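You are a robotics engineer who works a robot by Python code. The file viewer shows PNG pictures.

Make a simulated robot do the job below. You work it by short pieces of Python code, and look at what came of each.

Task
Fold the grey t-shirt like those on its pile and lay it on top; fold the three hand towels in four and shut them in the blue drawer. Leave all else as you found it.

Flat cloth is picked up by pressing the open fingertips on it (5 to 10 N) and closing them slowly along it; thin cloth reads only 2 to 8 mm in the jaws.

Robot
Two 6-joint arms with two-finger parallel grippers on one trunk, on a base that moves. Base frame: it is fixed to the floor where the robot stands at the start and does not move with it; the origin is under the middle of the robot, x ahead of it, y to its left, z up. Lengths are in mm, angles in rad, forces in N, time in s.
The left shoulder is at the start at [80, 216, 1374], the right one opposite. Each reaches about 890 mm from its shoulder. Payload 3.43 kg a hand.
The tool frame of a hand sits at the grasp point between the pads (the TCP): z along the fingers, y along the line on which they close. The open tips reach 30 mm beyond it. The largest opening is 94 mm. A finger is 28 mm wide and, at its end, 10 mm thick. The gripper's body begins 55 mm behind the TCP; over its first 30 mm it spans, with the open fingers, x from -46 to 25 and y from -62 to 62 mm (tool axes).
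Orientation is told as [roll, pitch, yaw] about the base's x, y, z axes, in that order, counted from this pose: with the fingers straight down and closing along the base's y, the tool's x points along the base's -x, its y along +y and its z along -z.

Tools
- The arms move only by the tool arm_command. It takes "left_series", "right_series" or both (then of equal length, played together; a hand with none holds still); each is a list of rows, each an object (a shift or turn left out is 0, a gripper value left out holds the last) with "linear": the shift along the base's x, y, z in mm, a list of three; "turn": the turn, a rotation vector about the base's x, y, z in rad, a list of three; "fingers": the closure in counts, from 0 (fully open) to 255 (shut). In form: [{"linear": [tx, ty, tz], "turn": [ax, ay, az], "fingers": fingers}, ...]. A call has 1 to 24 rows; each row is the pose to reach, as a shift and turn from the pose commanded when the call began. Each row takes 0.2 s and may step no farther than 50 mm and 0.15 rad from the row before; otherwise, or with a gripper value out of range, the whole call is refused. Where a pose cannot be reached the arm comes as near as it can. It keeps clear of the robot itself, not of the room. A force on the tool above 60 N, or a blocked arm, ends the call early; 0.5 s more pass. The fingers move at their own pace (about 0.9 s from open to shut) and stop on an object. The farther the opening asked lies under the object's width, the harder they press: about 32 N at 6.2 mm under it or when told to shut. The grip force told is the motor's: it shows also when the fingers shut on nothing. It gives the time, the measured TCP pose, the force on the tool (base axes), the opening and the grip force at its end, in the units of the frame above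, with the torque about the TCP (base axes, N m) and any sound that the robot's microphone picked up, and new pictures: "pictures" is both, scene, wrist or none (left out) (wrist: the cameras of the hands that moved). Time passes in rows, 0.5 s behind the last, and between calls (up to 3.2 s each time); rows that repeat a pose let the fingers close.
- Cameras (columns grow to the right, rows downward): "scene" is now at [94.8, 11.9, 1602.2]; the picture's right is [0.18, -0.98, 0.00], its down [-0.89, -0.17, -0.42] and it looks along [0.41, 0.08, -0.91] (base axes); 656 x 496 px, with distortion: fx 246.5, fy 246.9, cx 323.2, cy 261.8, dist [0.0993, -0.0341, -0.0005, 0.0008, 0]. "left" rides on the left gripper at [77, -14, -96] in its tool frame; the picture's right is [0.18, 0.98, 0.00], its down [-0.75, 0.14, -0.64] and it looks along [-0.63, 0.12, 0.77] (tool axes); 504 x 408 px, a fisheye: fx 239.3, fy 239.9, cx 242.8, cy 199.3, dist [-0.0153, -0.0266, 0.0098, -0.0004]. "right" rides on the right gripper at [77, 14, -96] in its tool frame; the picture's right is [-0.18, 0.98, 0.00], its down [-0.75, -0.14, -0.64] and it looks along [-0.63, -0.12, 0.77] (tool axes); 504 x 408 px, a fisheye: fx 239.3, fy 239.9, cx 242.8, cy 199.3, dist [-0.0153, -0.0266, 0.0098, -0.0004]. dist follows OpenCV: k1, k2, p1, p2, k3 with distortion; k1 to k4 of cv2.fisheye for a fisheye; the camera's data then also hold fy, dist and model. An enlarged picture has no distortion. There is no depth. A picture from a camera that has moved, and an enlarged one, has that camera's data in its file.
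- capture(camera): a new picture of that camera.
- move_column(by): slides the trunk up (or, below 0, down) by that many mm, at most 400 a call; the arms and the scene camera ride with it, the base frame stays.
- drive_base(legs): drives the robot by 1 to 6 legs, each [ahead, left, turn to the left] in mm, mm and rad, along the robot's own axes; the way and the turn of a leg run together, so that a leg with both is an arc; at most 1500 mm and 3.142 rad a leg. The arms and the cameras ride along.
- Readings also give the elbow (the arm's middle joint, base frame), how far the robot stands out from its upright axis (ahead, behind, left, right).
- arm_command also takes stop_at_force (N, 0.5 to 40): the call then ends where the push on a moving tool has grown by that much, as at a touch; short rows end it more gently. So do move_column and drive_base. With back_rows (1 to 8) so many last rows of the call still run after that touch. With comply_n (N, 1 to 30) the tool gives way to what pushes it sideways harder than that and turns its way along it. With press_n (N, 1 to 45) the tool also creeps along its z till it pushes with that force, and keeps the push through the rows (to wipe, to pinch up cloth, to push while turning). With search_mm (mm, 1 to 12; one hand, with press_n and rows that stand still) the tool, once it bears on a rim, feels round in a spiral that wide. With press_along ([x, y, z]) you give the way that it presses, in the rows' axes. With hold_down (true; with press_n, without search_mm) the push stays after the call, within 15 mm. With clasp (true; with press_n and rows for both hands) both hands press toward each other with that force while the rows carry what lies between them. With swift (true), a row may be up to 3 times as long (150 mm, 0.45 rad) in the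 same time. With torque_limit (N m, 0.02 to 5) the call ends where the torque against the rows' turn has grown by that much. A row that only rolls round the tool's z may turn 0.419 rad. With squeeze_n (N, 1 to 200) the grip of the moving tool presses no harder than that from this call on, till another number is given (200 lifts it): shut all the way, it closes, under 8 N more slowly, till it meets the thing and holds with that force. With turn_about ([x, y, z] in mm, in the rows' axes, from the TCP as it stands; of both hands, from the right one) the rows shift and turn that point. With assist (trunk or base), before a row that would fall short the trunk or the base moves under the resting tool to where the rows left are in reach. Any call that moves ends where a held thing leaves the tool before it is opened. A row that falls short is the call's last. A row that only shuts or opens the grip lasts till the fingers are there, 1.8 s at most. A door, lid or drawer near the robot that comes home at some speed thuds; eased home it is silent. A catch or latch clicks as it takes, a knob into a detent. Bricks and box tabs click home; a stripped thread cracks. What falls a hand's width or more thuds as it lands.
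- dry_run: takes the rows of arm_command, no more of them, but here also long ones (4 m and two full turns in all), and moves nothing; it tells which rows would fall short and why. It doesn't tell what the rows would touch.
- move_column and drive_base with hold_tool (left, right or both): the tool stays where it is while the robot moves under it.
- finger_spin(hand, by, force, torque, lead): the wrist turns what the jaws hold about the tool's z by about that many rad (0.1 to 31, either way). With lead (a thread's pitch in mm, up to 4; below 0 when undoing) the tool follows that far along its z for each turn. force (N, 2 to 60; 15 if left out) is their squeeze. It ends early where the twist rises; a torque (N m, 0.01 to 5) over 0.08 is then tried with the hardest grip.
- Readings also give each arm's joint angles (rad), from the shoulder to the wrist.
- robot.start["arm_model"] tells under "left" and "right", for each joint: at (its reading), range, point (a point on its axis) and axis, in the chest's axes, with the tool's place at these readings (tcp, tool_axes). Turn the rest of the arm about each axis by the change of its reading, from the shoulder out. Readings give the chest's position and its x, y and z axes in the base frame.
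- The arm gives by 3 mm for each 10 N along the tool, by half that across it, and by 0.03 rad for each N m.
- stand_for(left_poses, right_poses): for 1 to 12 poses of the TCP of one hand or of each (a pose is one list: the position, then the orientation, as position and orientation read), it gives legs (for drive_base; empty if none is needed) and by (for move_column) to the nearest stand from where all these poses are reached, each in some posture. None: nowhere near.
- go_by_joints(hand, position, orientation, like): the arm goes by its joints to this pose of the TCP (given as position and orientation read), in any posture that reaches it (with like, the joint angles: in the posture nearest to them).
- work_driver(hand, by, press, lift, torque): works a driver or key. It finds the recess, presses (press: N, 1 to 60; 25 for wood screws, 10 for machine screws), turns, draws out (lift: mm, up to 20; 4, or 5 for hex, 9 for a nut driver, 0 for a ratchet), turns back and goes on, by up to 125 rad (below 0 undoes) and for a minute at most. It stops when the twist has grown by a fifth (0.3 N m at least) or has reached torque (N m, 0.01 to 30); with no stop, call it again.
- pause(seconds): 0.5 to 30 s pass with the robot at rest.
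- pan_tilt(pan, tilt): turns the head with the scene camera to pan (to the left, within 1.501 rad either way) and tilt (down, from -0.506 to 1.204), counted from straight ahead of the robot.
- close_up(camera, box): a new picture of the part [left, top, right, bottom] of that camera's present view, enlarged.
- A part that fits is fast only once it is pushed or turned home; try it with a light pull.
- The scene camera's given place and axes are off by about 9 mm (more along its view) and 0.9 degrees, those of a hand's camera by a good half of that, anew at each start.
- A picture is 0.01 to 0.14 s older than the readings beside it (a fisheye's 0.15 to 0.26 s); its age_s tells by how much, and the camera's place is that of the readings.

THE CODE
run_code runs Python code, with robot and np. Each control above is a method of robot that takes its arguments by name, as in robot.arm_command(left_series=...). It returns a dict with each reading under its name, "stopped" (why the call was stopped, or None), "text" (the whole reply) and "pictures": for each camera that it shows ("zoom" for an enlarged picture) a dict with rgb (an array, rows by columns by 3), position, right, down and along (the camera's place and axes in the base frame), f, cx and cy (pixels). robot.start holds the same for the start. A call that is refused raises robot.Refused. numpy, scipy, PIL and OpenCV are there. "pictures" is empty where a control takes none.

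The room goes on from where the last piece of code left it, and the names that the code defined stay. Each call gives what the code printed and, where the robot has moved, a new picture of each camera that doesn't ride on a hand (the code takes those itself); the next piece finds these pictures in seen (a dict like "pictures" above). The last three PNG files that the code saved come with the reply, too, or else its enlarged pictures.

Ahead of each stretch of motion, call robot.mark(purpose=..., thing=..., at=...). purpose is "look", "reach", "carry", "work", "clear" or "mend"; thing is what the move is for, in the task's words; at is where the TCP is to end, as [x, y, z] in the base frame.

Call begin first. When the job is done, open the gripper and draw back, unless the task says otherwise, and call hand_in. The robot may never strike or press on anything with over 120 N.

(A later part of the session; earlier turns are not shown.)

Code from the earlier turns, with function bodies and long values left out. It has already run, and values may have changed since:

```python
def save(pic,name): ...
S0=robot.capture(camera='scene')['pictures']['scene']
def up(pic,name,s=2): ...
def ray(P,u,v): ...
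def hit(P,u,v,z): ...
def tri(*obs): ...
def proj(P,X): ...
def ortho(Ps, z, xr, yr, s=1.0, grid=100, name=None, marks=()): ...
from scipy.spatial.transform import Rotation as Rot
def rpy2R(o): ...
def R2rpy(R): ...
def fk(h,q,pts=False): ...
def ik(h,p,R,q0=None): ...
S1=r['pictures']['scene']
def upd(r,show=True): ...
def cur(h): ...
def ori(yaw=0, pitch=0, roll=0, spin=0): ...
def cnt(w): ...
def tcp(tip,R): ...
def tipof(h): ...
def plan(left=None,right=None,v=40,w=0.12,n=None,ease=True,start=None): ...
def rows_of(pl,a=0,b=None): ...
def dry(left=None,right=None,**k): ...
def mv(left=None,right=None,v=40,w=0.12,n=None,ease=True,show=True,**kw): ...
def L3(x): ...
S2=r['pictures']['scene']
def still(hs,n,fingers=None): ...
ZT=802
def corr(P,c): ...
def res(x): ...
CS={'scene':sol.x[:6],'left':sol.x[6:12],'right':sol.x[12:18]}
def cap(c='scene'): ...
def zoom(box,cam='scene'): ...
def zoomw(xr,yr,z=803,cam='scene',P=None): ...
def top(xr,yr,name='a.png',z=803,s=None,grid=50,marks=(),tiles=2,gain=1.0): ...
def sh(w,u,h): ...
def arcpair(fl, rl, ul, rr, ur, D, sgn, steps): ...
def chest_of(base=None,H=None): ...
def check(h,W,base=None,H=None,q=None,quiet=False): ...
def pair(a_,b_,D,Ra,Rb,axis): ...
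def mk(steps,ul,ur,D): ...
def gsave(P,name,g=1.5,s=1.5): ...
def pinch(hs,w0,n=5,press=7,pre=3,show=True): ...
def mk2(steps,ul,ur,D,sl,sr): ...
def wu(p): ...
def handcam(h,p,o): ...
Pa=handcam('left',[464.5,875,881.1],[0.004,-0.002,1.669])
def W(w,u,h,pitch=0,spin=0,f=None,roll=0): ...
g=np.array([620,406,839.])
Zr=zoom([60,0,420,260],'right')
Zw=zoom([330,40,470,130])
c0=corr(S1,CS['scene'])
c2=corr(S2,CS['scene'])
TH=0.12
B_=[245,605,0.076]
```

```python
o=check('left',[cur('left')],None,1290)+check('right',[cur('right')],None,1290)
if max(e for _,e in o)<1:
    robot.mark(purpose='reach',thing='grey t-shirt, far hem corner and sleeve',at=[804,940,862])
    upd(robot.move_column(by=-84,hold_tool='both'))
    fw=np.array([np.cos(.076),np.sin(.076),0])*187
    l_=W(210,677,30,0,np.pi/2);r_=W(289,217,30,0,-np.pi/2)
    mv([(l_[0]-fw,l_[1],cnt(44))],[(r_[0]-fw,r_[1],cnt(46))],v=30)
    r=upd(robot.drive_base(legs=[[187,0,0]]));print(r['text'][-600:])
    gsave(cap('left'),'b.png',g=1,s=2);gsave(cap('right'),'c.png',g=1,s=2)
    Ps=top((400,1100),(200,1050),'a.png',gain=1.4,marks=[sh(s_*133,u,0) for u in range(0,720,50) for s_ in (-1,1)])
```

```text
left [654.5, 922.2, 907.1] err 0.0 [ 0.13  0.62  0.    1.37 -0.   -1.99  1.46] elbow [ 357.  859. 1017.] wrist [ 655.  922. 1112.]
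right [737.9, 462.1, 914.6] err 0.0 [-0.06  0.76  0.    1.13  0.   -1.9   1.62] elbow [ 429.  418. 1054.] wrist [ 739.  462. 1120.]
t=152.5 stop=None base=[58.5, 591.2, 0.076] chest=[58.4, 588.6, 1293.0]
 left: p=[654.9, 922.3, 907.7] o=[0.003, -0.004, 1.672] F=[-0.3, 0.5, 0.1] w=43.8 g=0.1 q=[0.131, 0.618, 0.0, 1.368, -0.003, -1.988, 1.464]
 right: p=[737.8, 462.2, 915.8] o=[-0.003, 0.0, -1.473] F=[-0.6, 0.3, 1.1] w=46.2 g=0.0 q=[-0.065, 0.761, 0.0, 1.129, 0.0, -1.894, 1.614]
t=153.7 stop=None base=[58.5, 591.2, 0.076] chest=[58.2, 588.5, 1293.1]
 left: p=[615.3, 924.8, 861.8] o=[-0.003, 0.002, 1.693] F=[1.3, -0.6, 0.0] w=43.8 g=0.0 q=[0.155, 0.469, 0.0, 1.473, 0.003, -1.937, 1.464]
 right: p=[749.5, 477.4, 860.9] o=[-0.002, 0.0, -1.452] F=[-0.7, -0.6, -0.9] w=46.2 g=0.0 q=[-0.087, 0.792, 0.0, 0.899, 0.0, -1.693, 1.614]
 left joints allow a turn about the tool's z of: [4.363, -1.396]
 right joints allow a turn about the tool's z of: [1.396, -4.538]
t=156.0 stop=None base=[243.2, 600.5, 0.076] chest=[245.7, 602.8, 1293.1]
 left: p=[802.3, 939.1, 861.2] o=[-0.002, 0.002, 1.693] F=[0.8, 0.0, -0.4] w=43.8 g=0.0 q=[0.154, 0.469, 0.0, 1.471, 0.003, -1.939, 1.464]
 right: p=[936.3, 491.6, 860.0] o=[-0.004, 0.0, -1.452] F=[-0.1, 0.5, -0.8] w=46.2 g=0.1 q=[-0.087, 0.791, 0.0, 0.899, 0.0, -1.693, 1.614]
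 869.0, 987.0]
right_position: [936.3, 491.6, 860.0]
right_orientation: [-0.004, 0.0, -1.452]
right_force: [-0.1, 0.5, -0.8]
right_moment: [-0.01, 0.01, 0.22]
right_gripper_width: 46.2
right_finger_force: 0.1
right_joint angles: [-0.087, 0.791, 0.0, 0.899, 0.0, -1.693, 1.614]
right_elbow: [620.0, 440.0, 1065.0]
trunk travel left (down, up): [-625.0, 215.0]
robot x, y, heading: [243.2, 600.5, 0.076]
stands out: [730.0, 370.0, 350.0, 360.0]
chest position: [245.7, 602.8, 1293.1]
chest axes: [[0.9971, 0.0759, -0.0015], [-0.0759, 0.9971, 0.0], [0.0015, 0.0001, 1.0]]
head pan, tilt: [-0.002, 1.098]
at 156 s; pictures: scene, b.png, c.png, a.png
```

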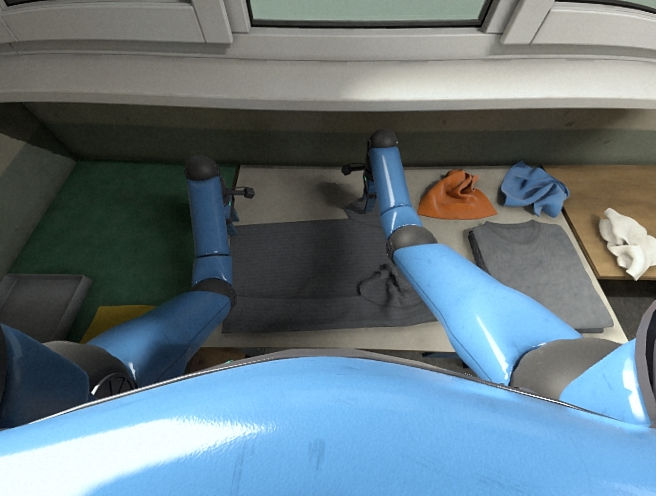

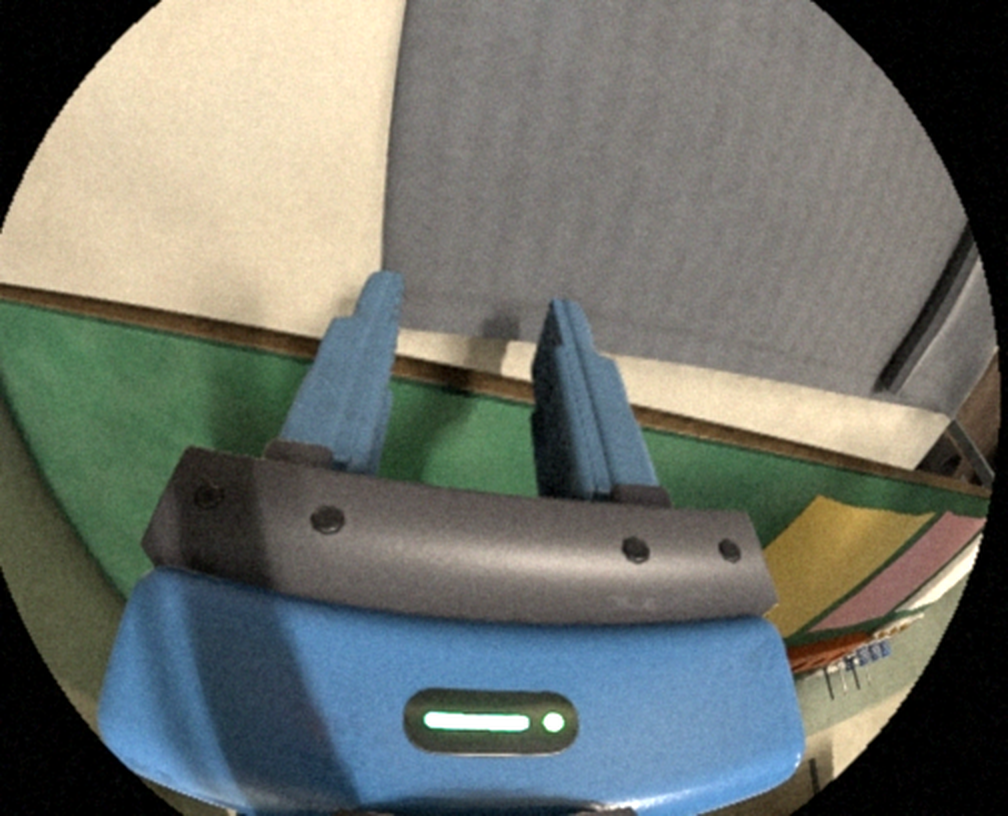

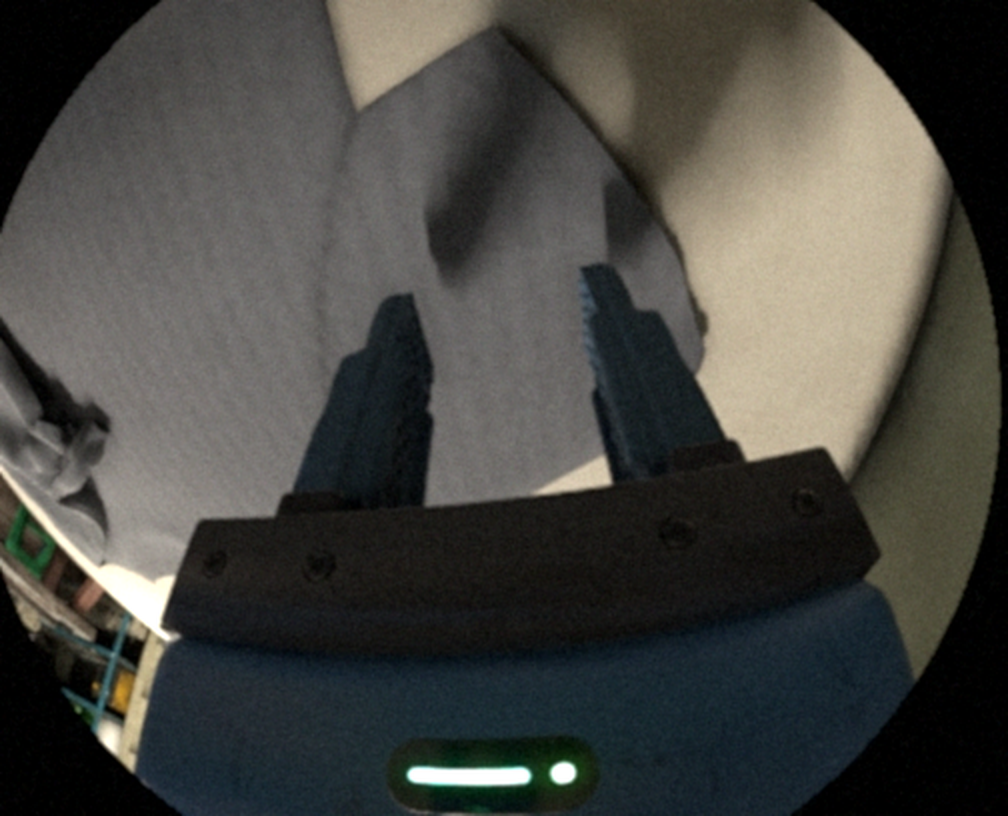

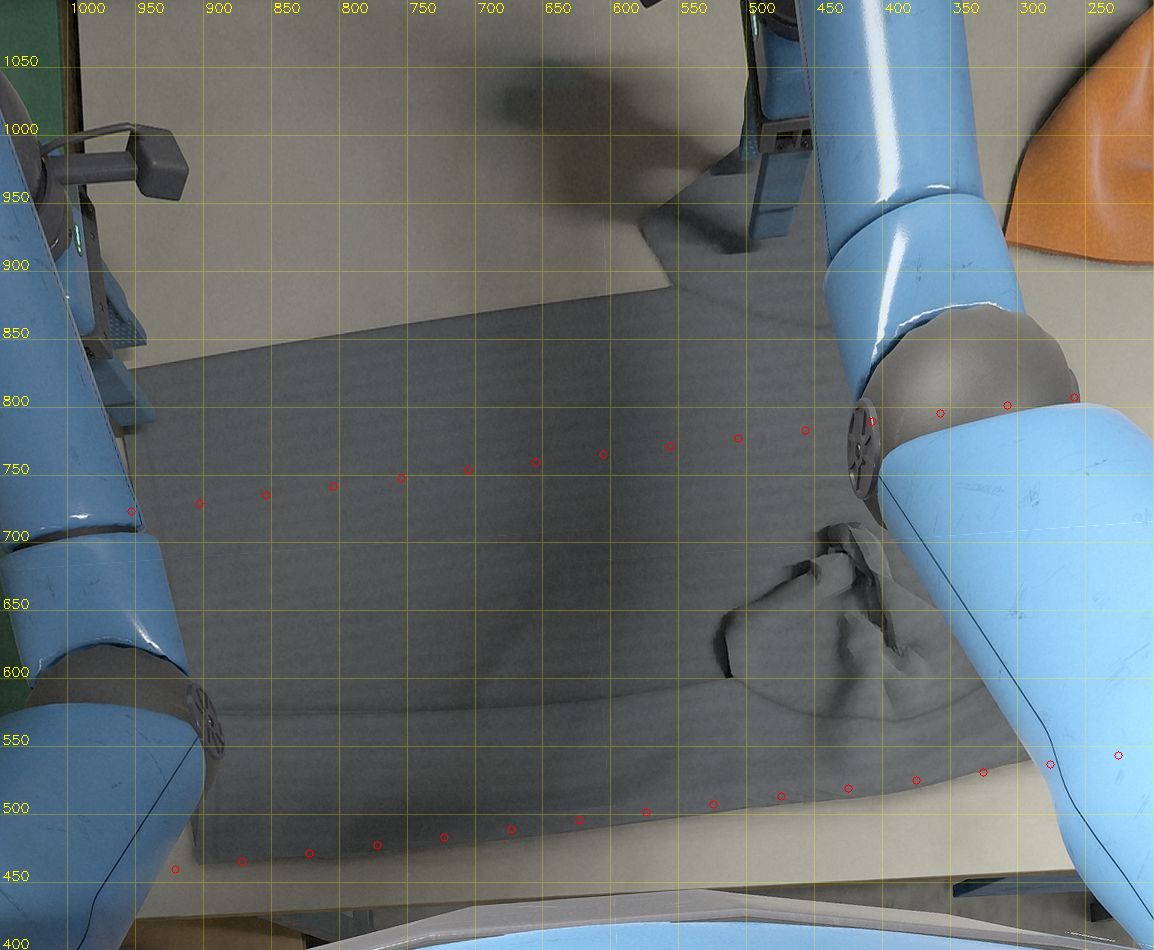

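```python
Lw=[W(209,677,4,0,np.pi/2)];Rw=[W(311,182,18,0,-np.pi/2),W(311,182,5,0,-np.pi/2)]
t=dry(Lw,Rw,v=20)
if 'every row' in t:
    mv(Lw,Rw,v=20,show=False)
    robot.mark(purpose='work',thing='grey t-shirt, pinch the far side',at=L3(Lw[0][0]))
    pinch(['left','right'],45,pre=4)
    gsave(cap('left'),'b.png',g=1,s=2);gsave(cap('right'),'c.png',g=1,s=2)
    Ps=top((400,1100),(200,1050),'a.png',gain=1.4,marks=[sh(s_*133,u,0) for u in range(0,720,50) for s_ in (-1,1)])
```

```text
5 rows: every row is in reach
t=158.7 stop=None base=[242.8, 600.5, 0.074] chest=[242.2, 602.4, 1293.2]
 left: p=[800.2, 939.0, 832.5] o=[-0.003, 0.002, 1.693] F=[1.7, 1.2, 5.9] w=43.8 g=0.0 q=[0.154, 0.452, 0.0, 1.401, 0.002, -1.854, 1.464]
 right: p=[960.8, 459.5, 832.8] o=[0.002, 0.0, -1.452] F=[-1.8, 0.6, 6.6] w=46.2 g=0.8 q=[-0.03, 0.934, 0.0, 0.532, 0.0, -1.464, 1.557]
 left_mean force: [1.62, 1.24, 3.5]
 right_mean force: [-0.62, -0.27, 2.45]
 left joints allow a turn about the tool's z of: [4.363, -1.396]
 right joints allow a turn about the tool's z of: [1.396, -4.538]
t=162.5 stop=None base=[242.8, 600.5, 0.076] chest=[242.2, 602.3, 1293.1]
 left: p=[799.7, 938.9, 832.4] o=[-0.003, 0.004, 1.693] F=[0.9, -0.1, 8.9] w=4.5 g=26.1 q=[0.155, 0.45, 0.0, 1.405, 0.003, -1.854, 1.463]
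 right: p=[960.6, 459.7, 832.9] o=[0.009, 0.002, -1.45] F=[0.4, -0.3, 5.9] w=3.6 g=30.0 q=[-0.03, 0.922, 0.0, 0.557, 0.002, -1.471, 1.557]
 left_mean force: [0.71, 0.5, 6.9]
 right_mean force: [-0.42, 0.03, 6.83]
 left joints allow a turn about the tool's z of: [4.363, -1.396]
 right joints allow a turn about the tool's z of: [1.396, -4.538]
at 163 s; pictures: scene, b.png, c.png, a.png
```

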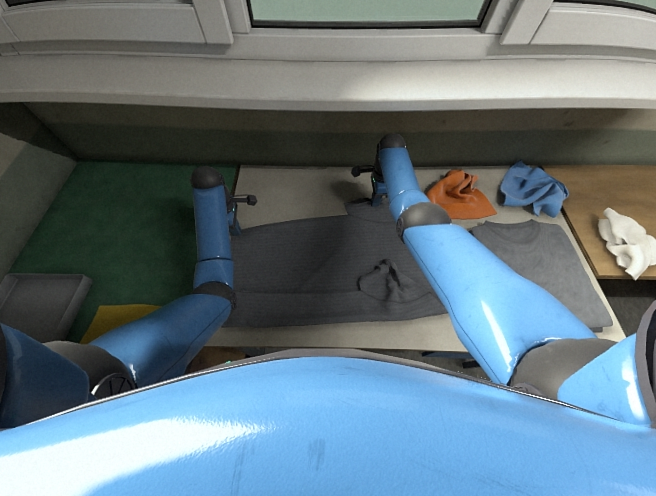

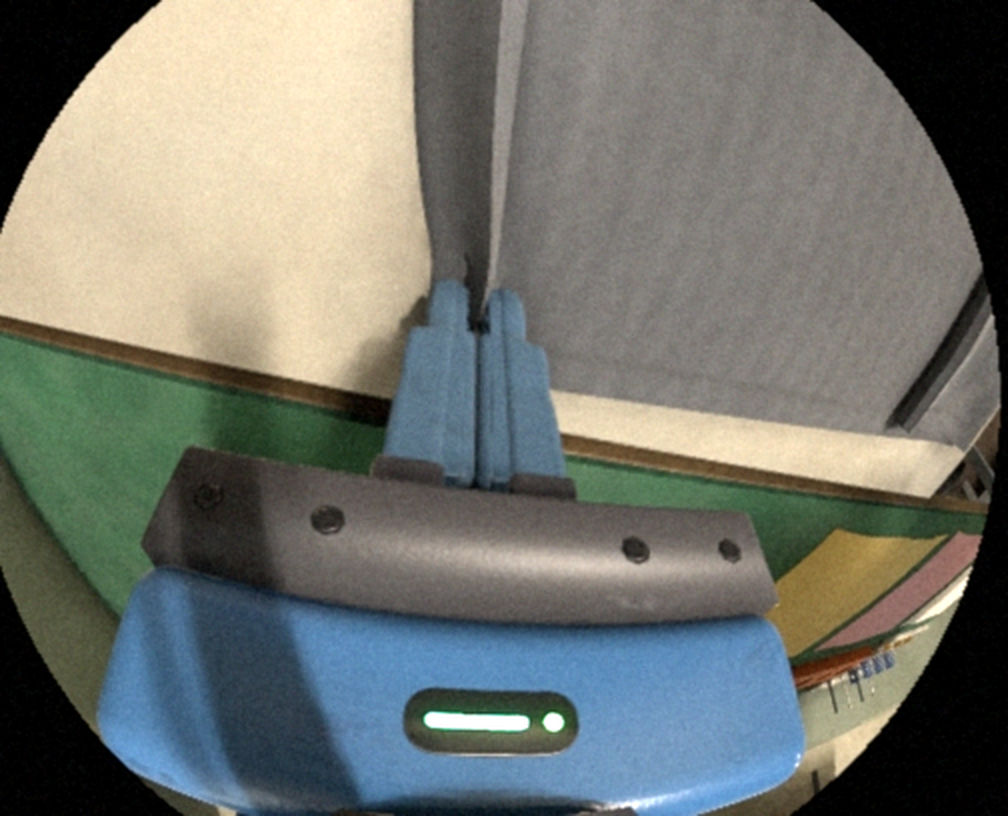

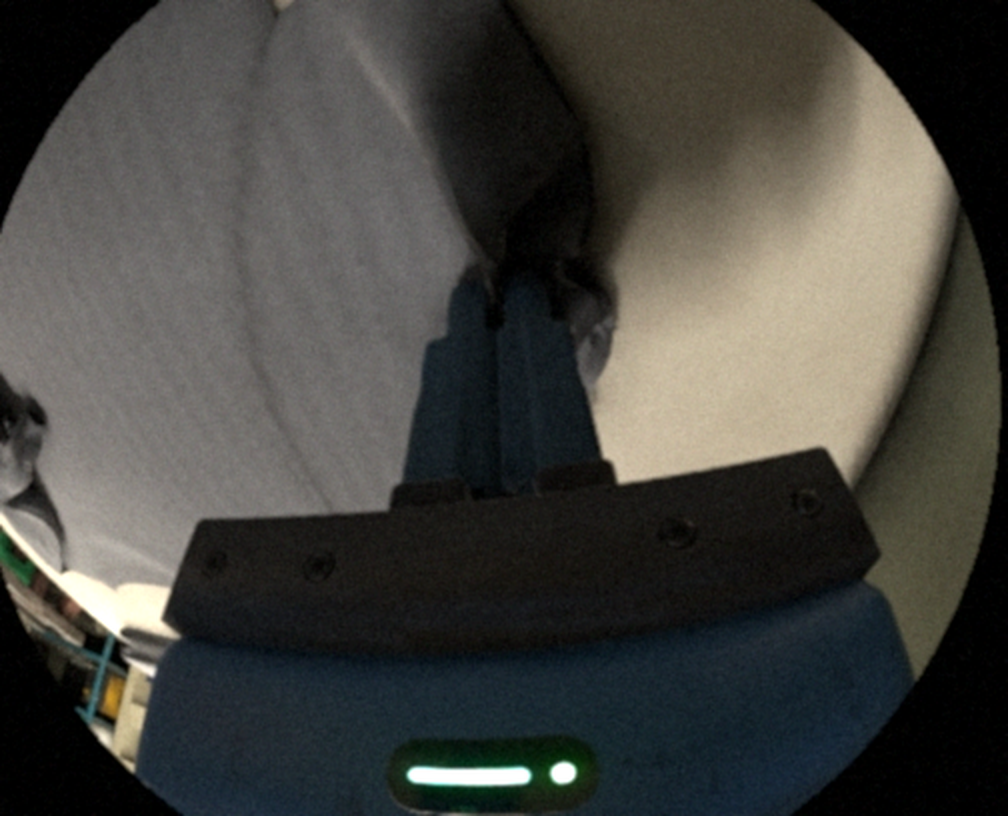

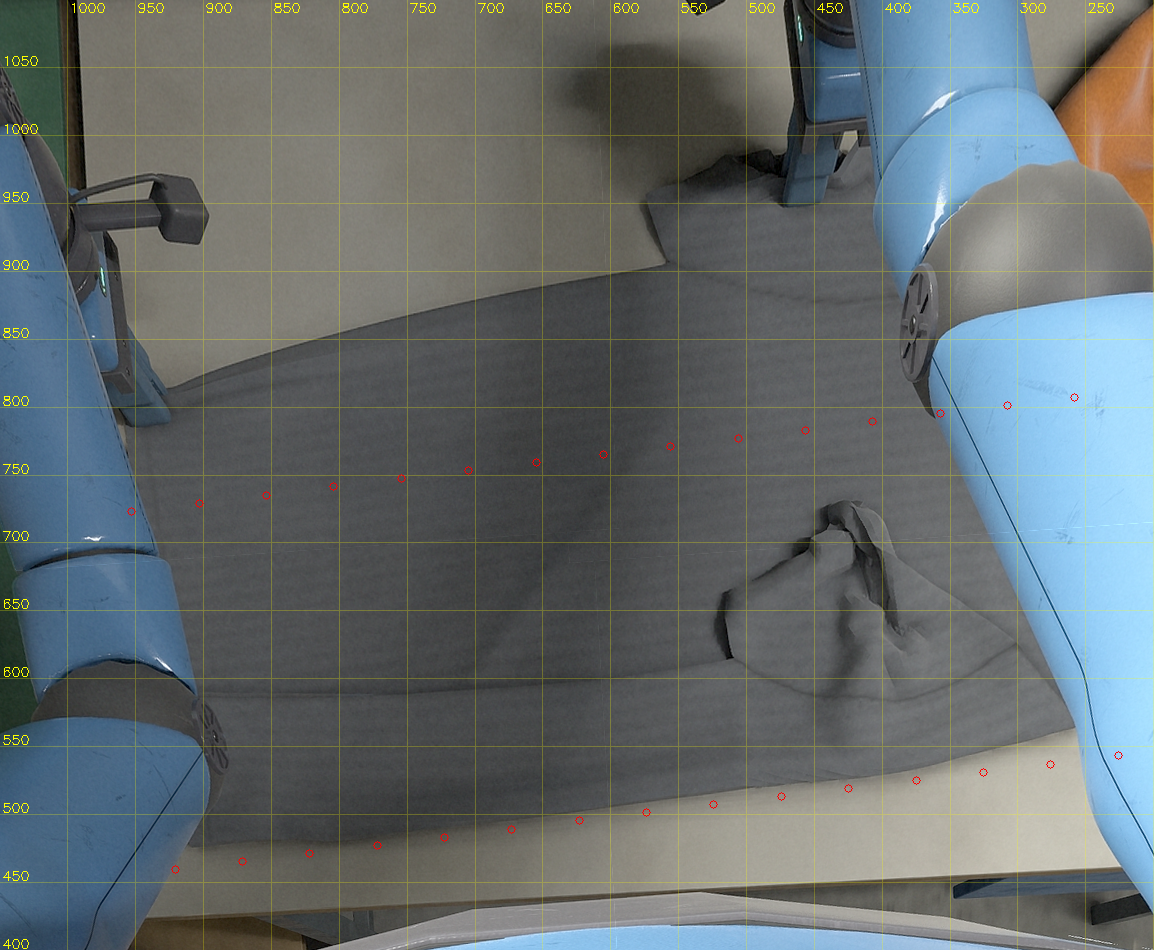

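```python
N0=np.array([692,243,ZT]);print(wu(tipof('left')),wu(tipof('right')))
hp=np.pi/2
Lw=[W(176,678,30,4,hp),W(134,679,50,9,hp),W(102,679,39,10,hp),W(84,678,20,8,hp)]
Rw=[W(245,183,82,19,-hp),W(134,182,130,28,-hp),W(45,182,98,26,-hp),W(-6,183,54,22,-hp)]
t=dry(Lw,Rw,v=30)
if 'every row' in t:
    robot.mark(purpose='work',thing='grey t-shirt, fold the far side in',at=L3(Lw[-1][0]))
    mv(Lw,Rw,v=30)
    gsave(cap('left'),'b.png',g=1,s=2);gsave(cap('right'),'c.png',g=1,s=2)
    Ps=top((420,950),(180,1000),'a.png',gain=1.4,marks=[sh(s_*132,u,0) for u in range(0,720,50) for s_ in (-1,1)])
```

```text
[190.3 677.9   0.4] [292.9 183.    0.9]
15 rows: every row is in reach
t=165.9 stop=None base=[242.8, 600.5, 0.076] chest=[243.6, 602.7, 1293.1]
 left: p=[690.4, 925.9, 847.7] o=[-0.134, -0.002, 1.689] F=[2.0, -0.3, 0.8] w=4.5 g=25.7 q=[0.194, 0.094, 0.0, 1.96, 0.019, -1.922, 1.428]
 right: p=[652.6, 422.8, 879.1] o=[0.377, -0.007, -1.455] F=[0.7, 0.5, 0.3] w=3.6 g=30.2 q=[-0.014, -0.239, 0.0, 2.37, 0.003, -1.752, 1.545]
 left joints allow a turn about the tool's z of: [4.363, -1.571]
 right joints allow a turn about the tool's z of: [1.396, -4.538]
at 166 s; pictures: scene, b.png, c.png, a.png
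```

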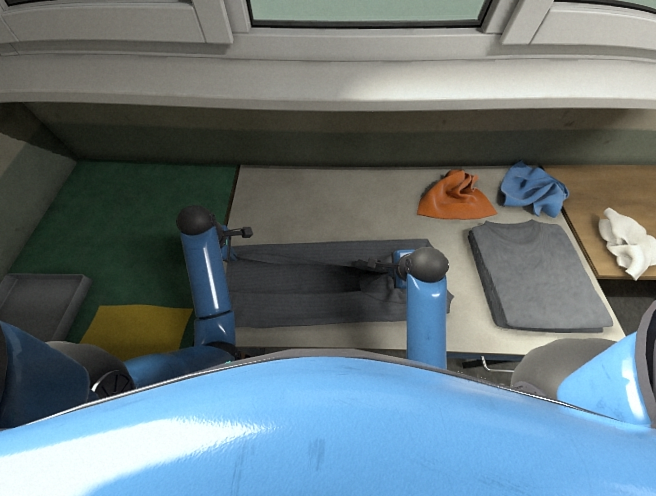

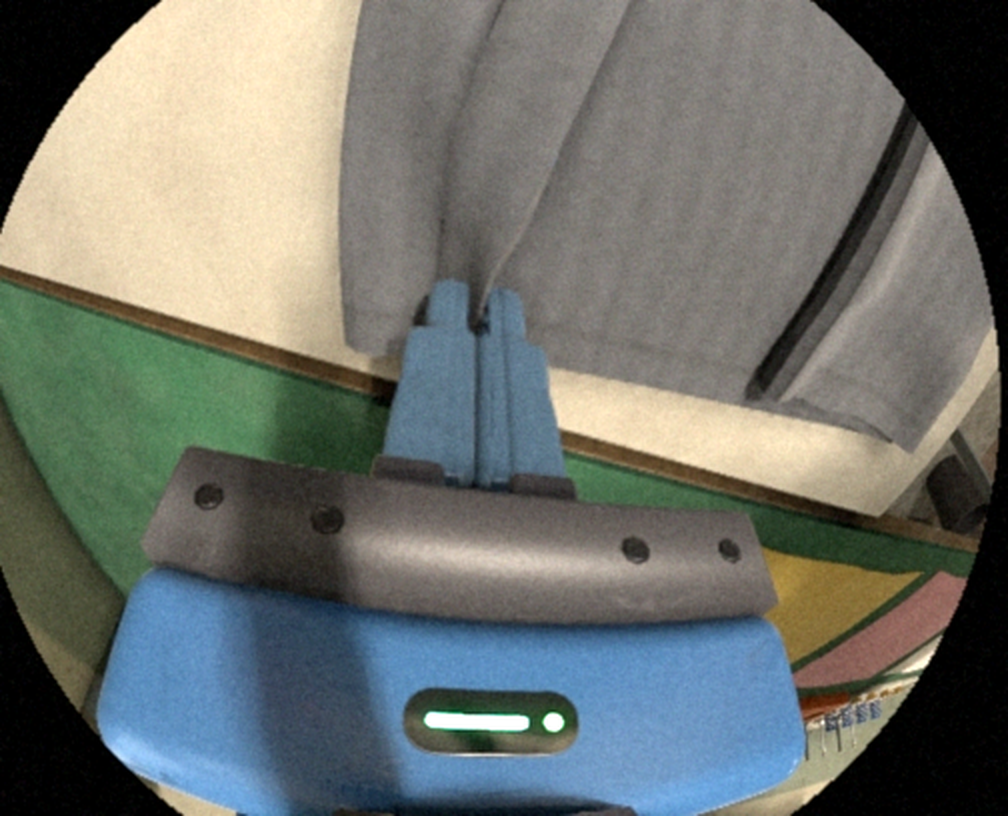

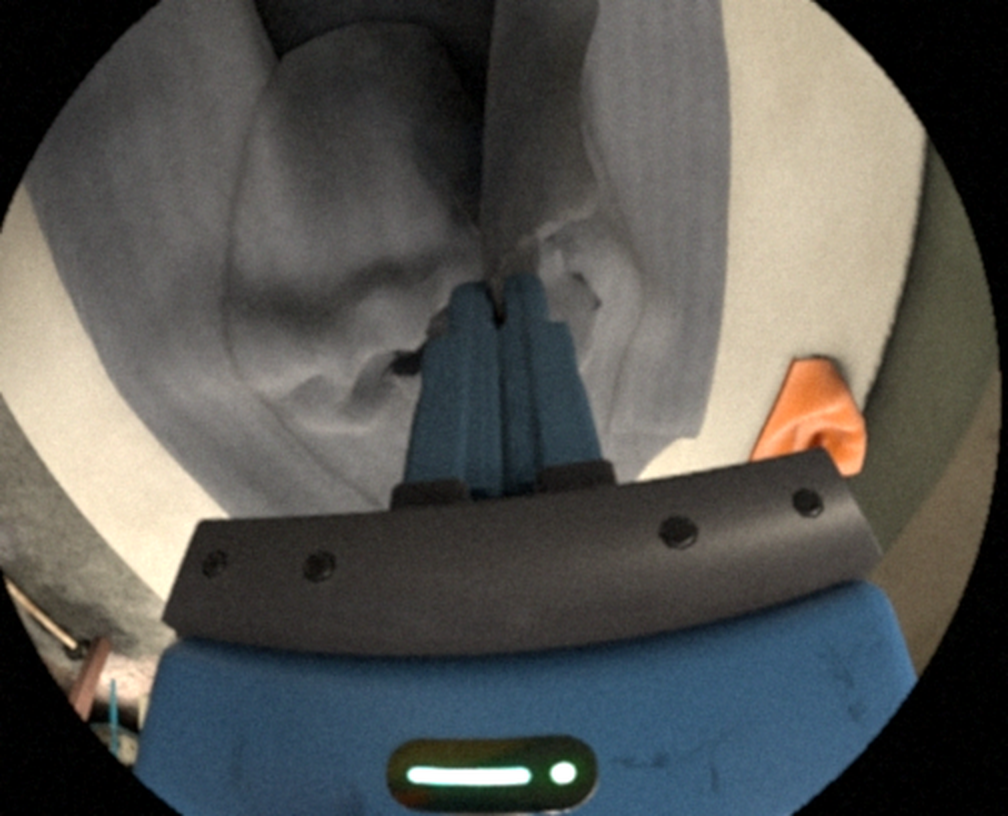

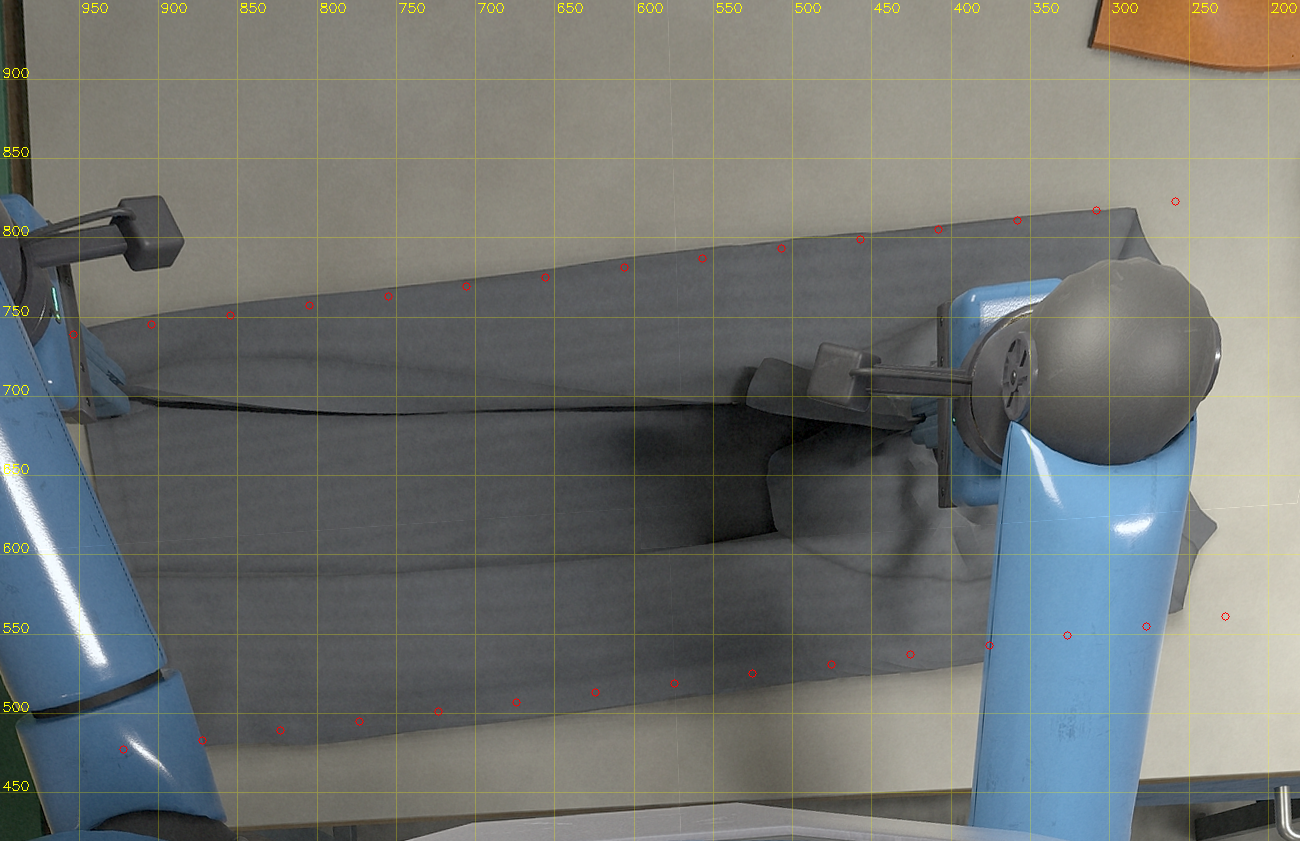

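```python
Lw=[W(72,678,10,8,hp)];Rw=[W(-26,184,22,16,-hp)]
mv(Lw,Rw,v=18,show=False)
robot.mark(purpose='clear',thing='grey t-shirt, let go of the far side',at=L3(sh(10,678,70)))
upd(robot.arm_command(left_series=[{'linear':[0,0,0],'fingers':cnt(16)}],right_series=[{'linear':[0,0,0],'fingers':cnt(16)}]),False)
Lw=[W(56,678,13,5,hp,cnt(44)),W(22,678,15,3,hp),W(0,678,35,4,hp),W(-5,678,70,9,hp)]
Rw=[W(-42,184,26,12,-hp,cnt(44)),W(-80,184,28,8,-hp),W(-105,184,50,12,-hp),W(-110,184,85,20,-hp)]
t=dry(Lw,Rw,v=22)
if 'every row' in t:
    mv(Lw,Rw,v=22)
    gsave(cap('left'),'b.png',g=1,s=2);gsave(cap('right'),'c.png',g=1,s=2)
    Ps=top((420,950),(180,1000),'a.png',gain=1.4,marks=[sh(s_*132,u,0) for u in range(0,720,50) for s_ in (-1,1)])
```

```text
8 rows: left hand would fall short: row 4, 5, 6, 7, 8 (row 4: joint 5 at its end (1 is at the shoulder); short by 15.0 mm and 0.0 rad; the last pose is in reach with the trunk moved by 50.0 mm; with assist the robot looks for a place from which the rows are in reach)
right hand would fall short: row 6, 7, 8 (row 6: joint 3 at its end (1 is at the shoulder); short by 8.0 mm and 0.035 rad; the last pose is in reach with the trunk moved by 50.0 mm; with assist the robot looks for a place from which the rows are in reach)
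at 169 s; pictures: scene
```

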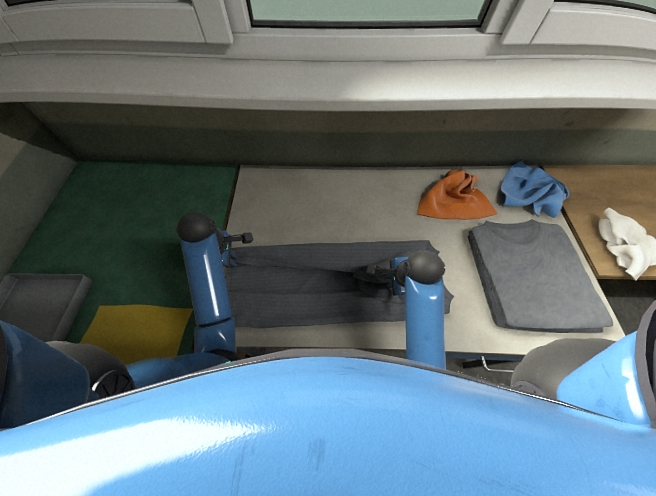

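```python
Lw=[W(56,678,14,8,hp,cnt(44)),W(20,678,17,8,hp)]
Rw=[W(-42,184,28,14,-hp,cnt(44)),W(-85,184,30,12,-hp)]
t=dry(Lw,Rw,v=22)
if 'every row' in t:
    mv(Lw,Rw,v=22,show=False)
    upd(robot.move_column(by=100))
    gsave(cap('left'),'b.png',g=1,s=2);gsave(cap('right'),'c.png',g=1,s=2)
    Ps=top((420,950),(180,1000),'a.png',gain=1.4,marks=[sh(s_*132,u,0) for u in range(0,720,50) for s_ in (-1,1)])
```

```text
5 rows: every row is in reach
t=172.0 stop=None base=[242.8, 600.5, 0.076] chest=[243.6, 602.6, 1392.6]
 left: p=[626.1, 917.5, 948.5] o=[-0.136, -0.002, 1.69] F=[1.0, 0.9, 0.6] w=43.5 g=0.1 q=[0.223, -0.073, 0.0, 2.157, 0.024, -1.948, 1.4]
 right: p=[578.9, 414.9, 961.1] o=[0.209, 0.0, -1.454] F=[0.0, -0.1, 0.1] w=43.5 g=0.1 q=[-0.007, -0.377, 0.0, 2.447, 0.007, -1.861, 1.539]
at 172 s; pictures: scene, b.png, c.png, a.png
```

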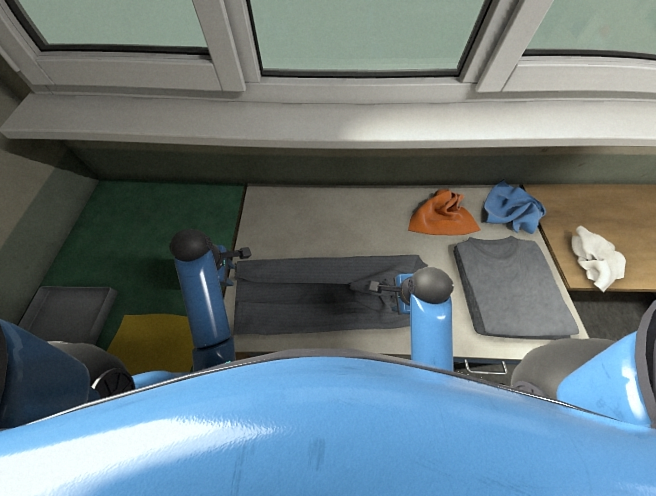

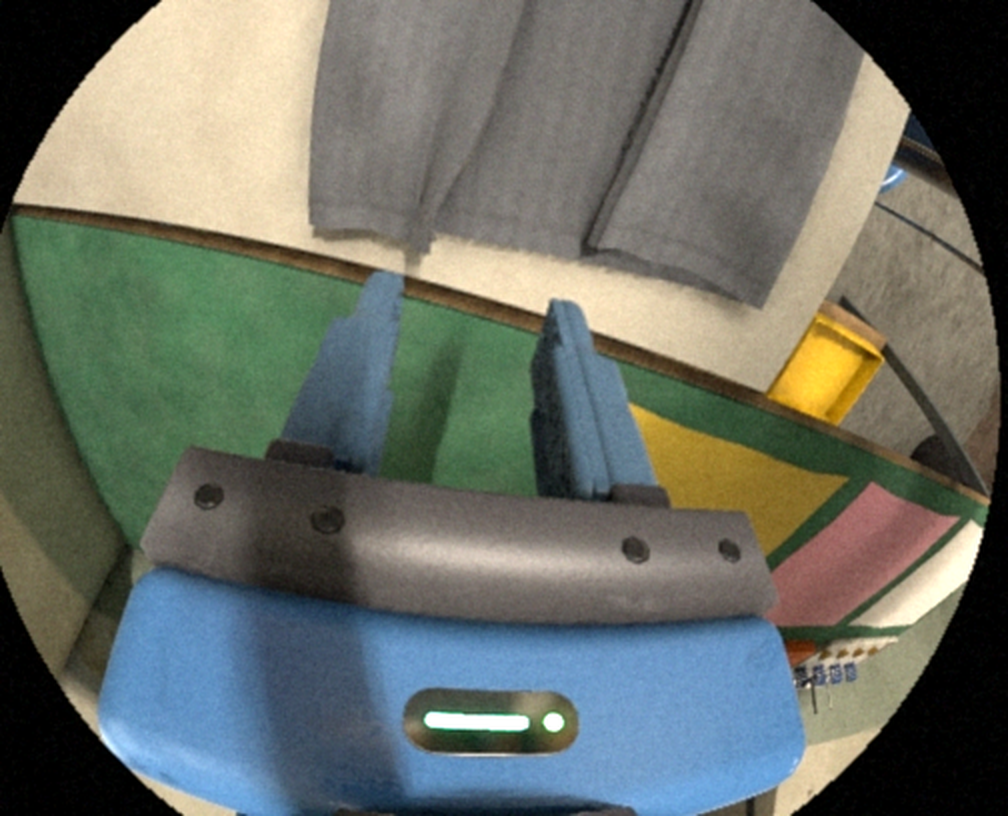

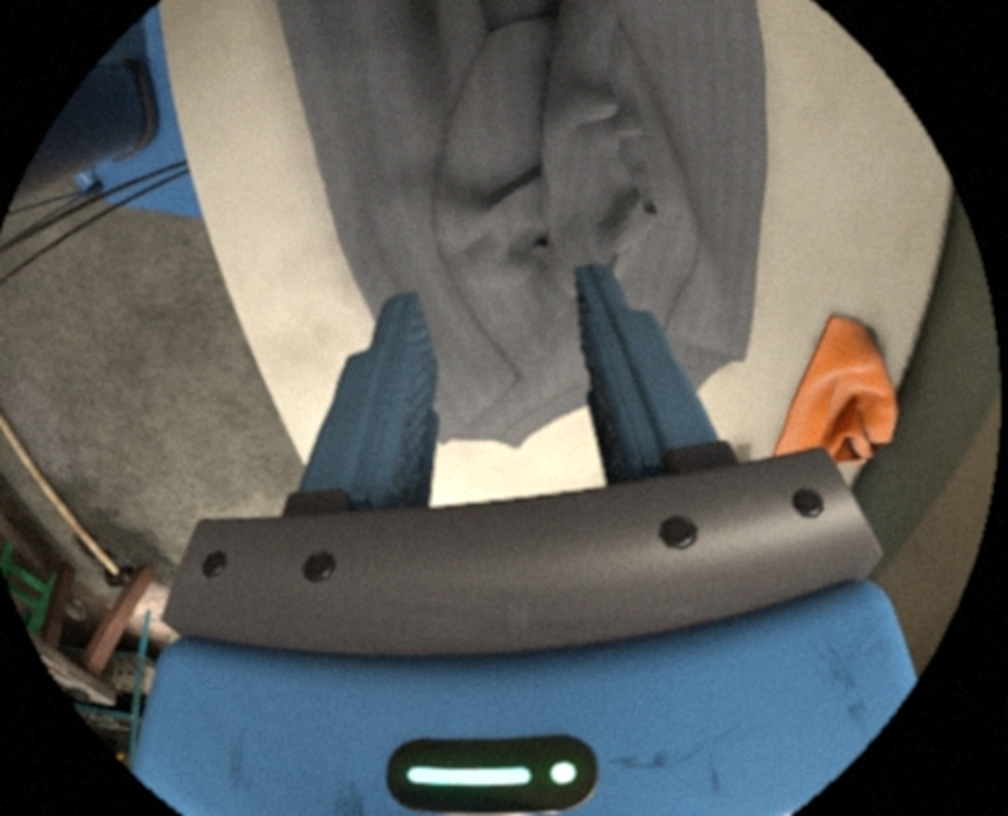

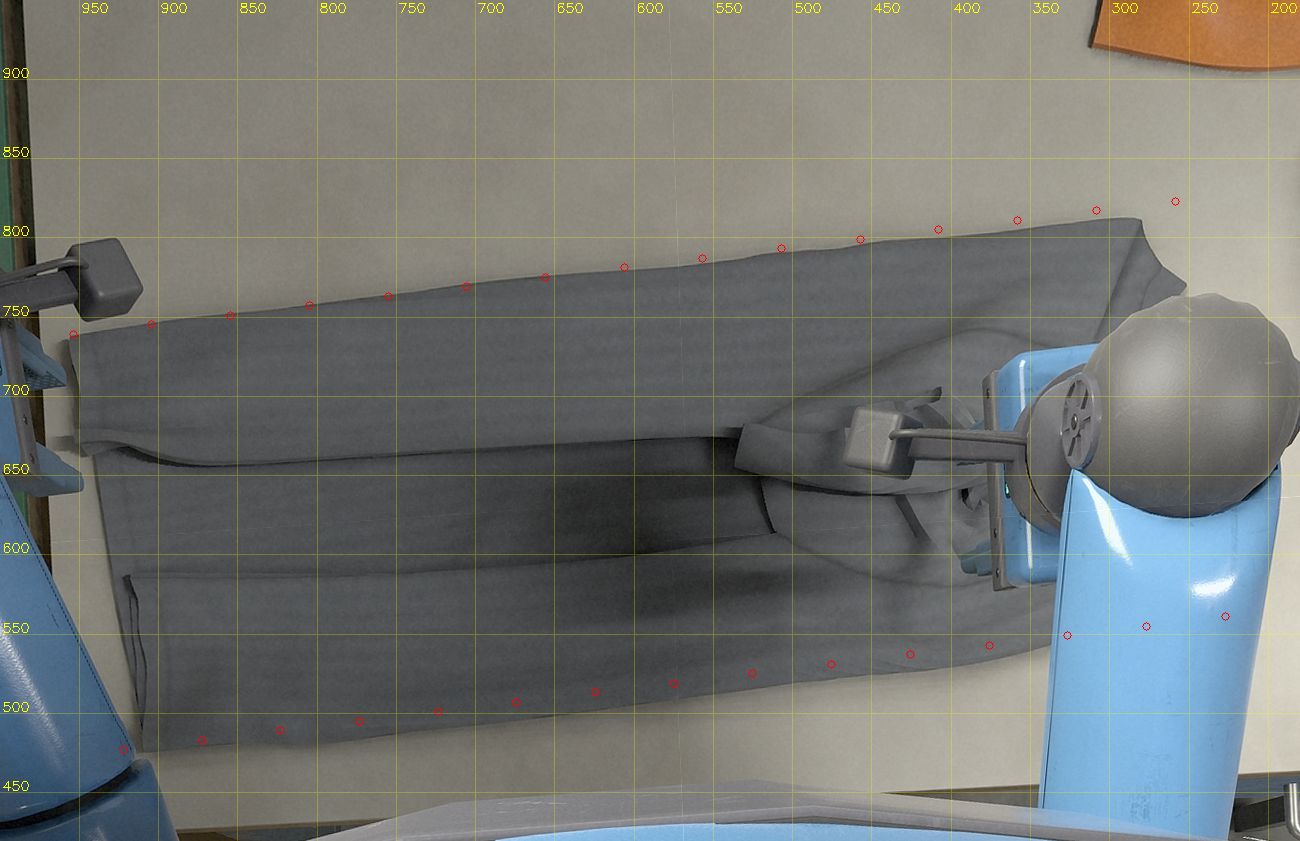

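```python
Zr=zoom([190,0,380,190],'right');gsave(Zr,'a.png',g=1,s=1.8)
def segdist(a0,a1,b0,b1):
    t=np.linspace(0,1,15)[:,None];A_=a0+(a1-a0)*t;B_=b0+(b1-b0)*t
    return np.linalg.norm(A_[:,None]-B_[None],axis=2).min()
def both(Lw,Rw,base=None,H=None):
    ol=check('left',Lw,base,H,quiet=True);orr=check('right',Rw,base,H,quiet=True);c,Rc=chest_of(base,H)
    for (ql,e1),(qr,e2) in zip(ol,orr):
        S_=[]
        for h,q in (('left',ql),('right',qr)):
            t,R,P=fk(h,q,True);S_.append([(P[1],P[3]),(P[3],P[5]),(P[5],t-60*R[:,2])])
        d=min(segdist(*x,*y) for x in S_[0] for y in S_[1])
        print('err',round(e1,1),round(e2,1),ql[[0,1,3,4,5,6]].round(2),qr[[0,1,3,4,5,6]].round(2),'gap',round(d),'elb z',round(S_[0][0][1][2]+c[2]),round(S_[1][0][1][2]+c[2]))
def HP(u,h,roll,hw=102,yaw=None,f=None):
    R=ori(TH if yaw is None else yaw,0,roll);return (tcp(sh(-hw,u,h),R),R,f),(tcp(sh(hw,u,h),R),R,f)
for hd,b1,b2 in [(0.6,(200,590),(200,130)),(0.8,(215,570),(235,100))]:
    print('heading',hd)
    P_=[HP(665,60,0),HP(665,0,0),HP(640,100,15),HP(570,210,35)];both([p[0] for p in P_],[p[1] for p in P_],[*b1,hd],1393)
    P_=[HP(130,210,35),HP(100,100,30),HP(100,25,25)];both([p[0] for p in P_],[p[1] for p in P_],[*b2,hd],1393)
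```

```text
heading 0.6
err 0.0 0.0 [-0.39  0.07  1.82  0.   -1.88 -0.09] [-0.35  0.63  0.98 -0.   -1.61  0.83] gap 151 elb z 1034 1123
err 0.0 0.0 [-0.39  0.05  1.65  0.   -1.7  -0.09] [-0.35  0.69  0.68 -0.   -1.37  0.83] gap 157 elb z 1033 1137
err 0.0 0.0 [-0.62  0.1   1.89 -0.29 -2.    0.02] [-0.24  0.44  1.4   0.2  -1.66  0.75] gap 136 elb z 1036 1080
err 64.8 0.0 [-0.98  0.14  1.97 -0.76 -2.01  0.04] [ 0.02  0.29  1.88  0.56 -1.83  0.7 ] gap 139 elb z 1039 1056
err 47.6 0.0 [-0.89  0.3   1.78 -0.75 -2.01 -0.01] [ 0.04  0.43  1.66  0.56 -1.77  0.64] gap 118 elb z 1057 1079
err 0.0 0.0 [-0.9   0.33  1.49 -0.52 -2.    0.24] [ 0.07  0.34  1.47  0.48 -1.59  0.48] gap 85 elb z 1063 1064
err 0.0 0.0 [-0.87  0.3   1.33 -0.41 -1.78  0.33] [ 0.03  0.36  1.24  0.4  -1.42  0.42] gap 90 elb z 1058 1067
heading 0.8
err 0.0 0.0 [-0.52  0.17  1.69  0.   -1.86 -0.16] [-0.19  0.5   1.21 -0.   -1.7   0.87] gap 156 elb z 1042 1092
err 0.0 0.0 [-0.52  0.15  1.52  0.   -1.68 -0.16] [-0.19  0.51  0.99 -0.   -1.5   0.87] gap 158 elb z 1041 1096
err 0.0 0.0 [-0.73  0.17  1.79 -0.28 -1.96 -0.06] [-0.07  0.32  1.58  0.19 -1.72  0.79] gap 143 elb z 1043 1061
err 50.5 0.0 [-1.08  0.21  1.89 -0.76 -2.01 -0.04] [ 0.21  0.19  2.03  0.56 -1.86  0.73] gap 136 elb z 1047 1044
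err 35.4 0.0 [-0.98  0.32  1.77 -0.74 -2.01 -0.09] [ 0.19  0.3   1.87  0.55 -1.81  0.72] gap 129 elb z 1060 1057
err 0.0 0.0 [-1.    0.32  1.5  -0.54 -1.95  0.15] [ 0.22  0.19  1.69  0.46 -1.62  0.55] gap 98 elb z 1061 1045
err 0.0 0.0 [-0.97  0.3   1.33 -0.42 -1.75  0.23] [ 0.18  0.2   1.47  0.38 -1.46  0.5 ] gap 98 elb z 1058 1045
at 172 s; pictures: a.png
```

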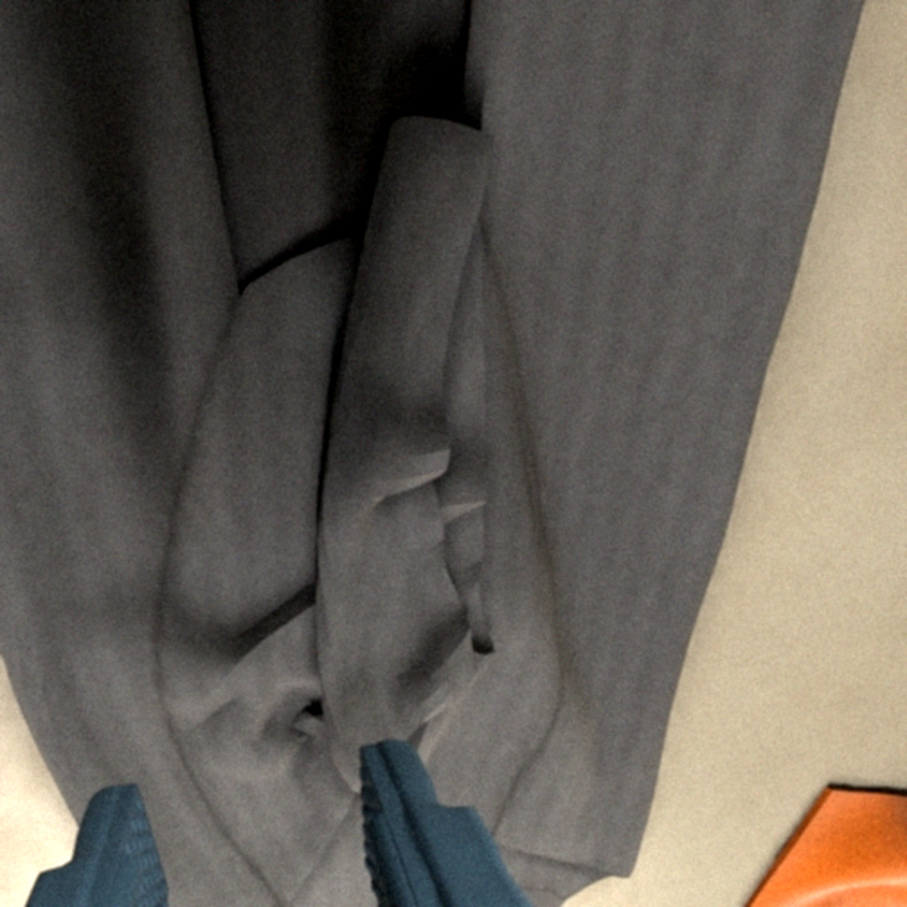

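```python
def torob(o,d,c,hd,mirror=False):
    Rc=Rot.from_rotvec([0,0,hd]).as_matrix();o=Rc.T@(o-np.array([c[0],c[1],0]));d=Rc.T@d
    if mirror: o=o*[1,-1,1];d=d*[1,-1,1]
    return o,d
def plane(P,a_,b_,c,hd,mirror=False):
    o,d1=torob(*ray(P,*a_),c,hd,mirror);_,d2=torob(*ray(P,*b_),c,hd,mirror);n=np.cross(d1,d2);return n/np.linalg.norm(n),o
Pd=handcam('right',[442.6,410.4,995.1],[0.396,0.007,-1.475]);Pe=handcam('right',[355.1,386.1,846.8],[-0.004,0.007,0.068]);Pn=cap('right')
pls={'a1':plane(Pa,(319,31.5),(475,95),(58,588.5),.076,True),'a2':plane(Pa,(319,31.5),(442,40),(58,588.5),.076,True),
'd1':plane(Pd,(95,91.5),(0,146),(58,588.5),.076),'d2':plane(Pd,(95,91.5),(0,152),(58,588.5),.076),'e':plane(Pe,(262,14),(268,0),(58,588.5),.076),
'n1':plane(Pn,(94,81),(0,125),(243.6,602.6),.076),'n2':plane(Pn,(94,83),(0,139),(243.6,602.6),.076)}
for z in (200,715,800):
    for k,(n,o) in pls.items():
        print(z,k,[round((n@o-n[1]*y-n[2]*z)/n[0]) for y in (-150,-110,-70,0)],end=' | ')
    print()
Sn=cap()
def o2p(x,y): return proj(Sn,[x,y,803])[0]
print(tri((Sn,*o2p(705,408)),(Zr,483/1.8,648/1.8)),tri((Sn,*o2p(654,537)),(Zr,395/1.8,120/1.8)),tri((Sn,*o2p(613,512)),(Zr,238/1.8,290/1.8)))
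```

```text
200 a1 [495, 261, 27, -382] | 200 a2 [307, 224, 140, -6] | 200 d1 [-305, -1215, -2124, -3715] | 200 d2 [-40131, -123949, -207767, -354449] | 200 e [137, 67, -4, -127] | 200 n1 [-98, -502, -905, -1610] | 200 n2 [-1490, -6827, -12165, -21505] | 
715 a1 [360, 126, -108, -518] | 715 a2 [359, 275, 192, 46] | 715 d1 [266, -644, -1553, -3144] | 715 d2 [1429, -82389, -166207, -312889] | 715 e [107, 37, -33, -156] | 715 n1 [206, -197, -600, -1306] | 715 n2 [406, -4932, -10269, -19609] | 
800 a1 [337, 103, -131, -540] | 800 a2 [367, 284, 200, 54] | 800 d1 [360, -549, -1459, -3050] | 800 d2 [8288, -75530, -159348, -306030] | 800 e [103, 32, -38, -161] | 800 n1 [257, -147, -550, -1255] | 800 n2 [718, -4619, -9956, -19296] | 
(array([695.5, 412.7, 823.7]), [0.4, 0.4]) (array([648.2, 538.6, 821.6]), [1.3, 1.3]) (array([612.5, 512.3, 805. ]), [0.2, 0.2])
at 172 s; pictures: none, as the robot has not moved
```

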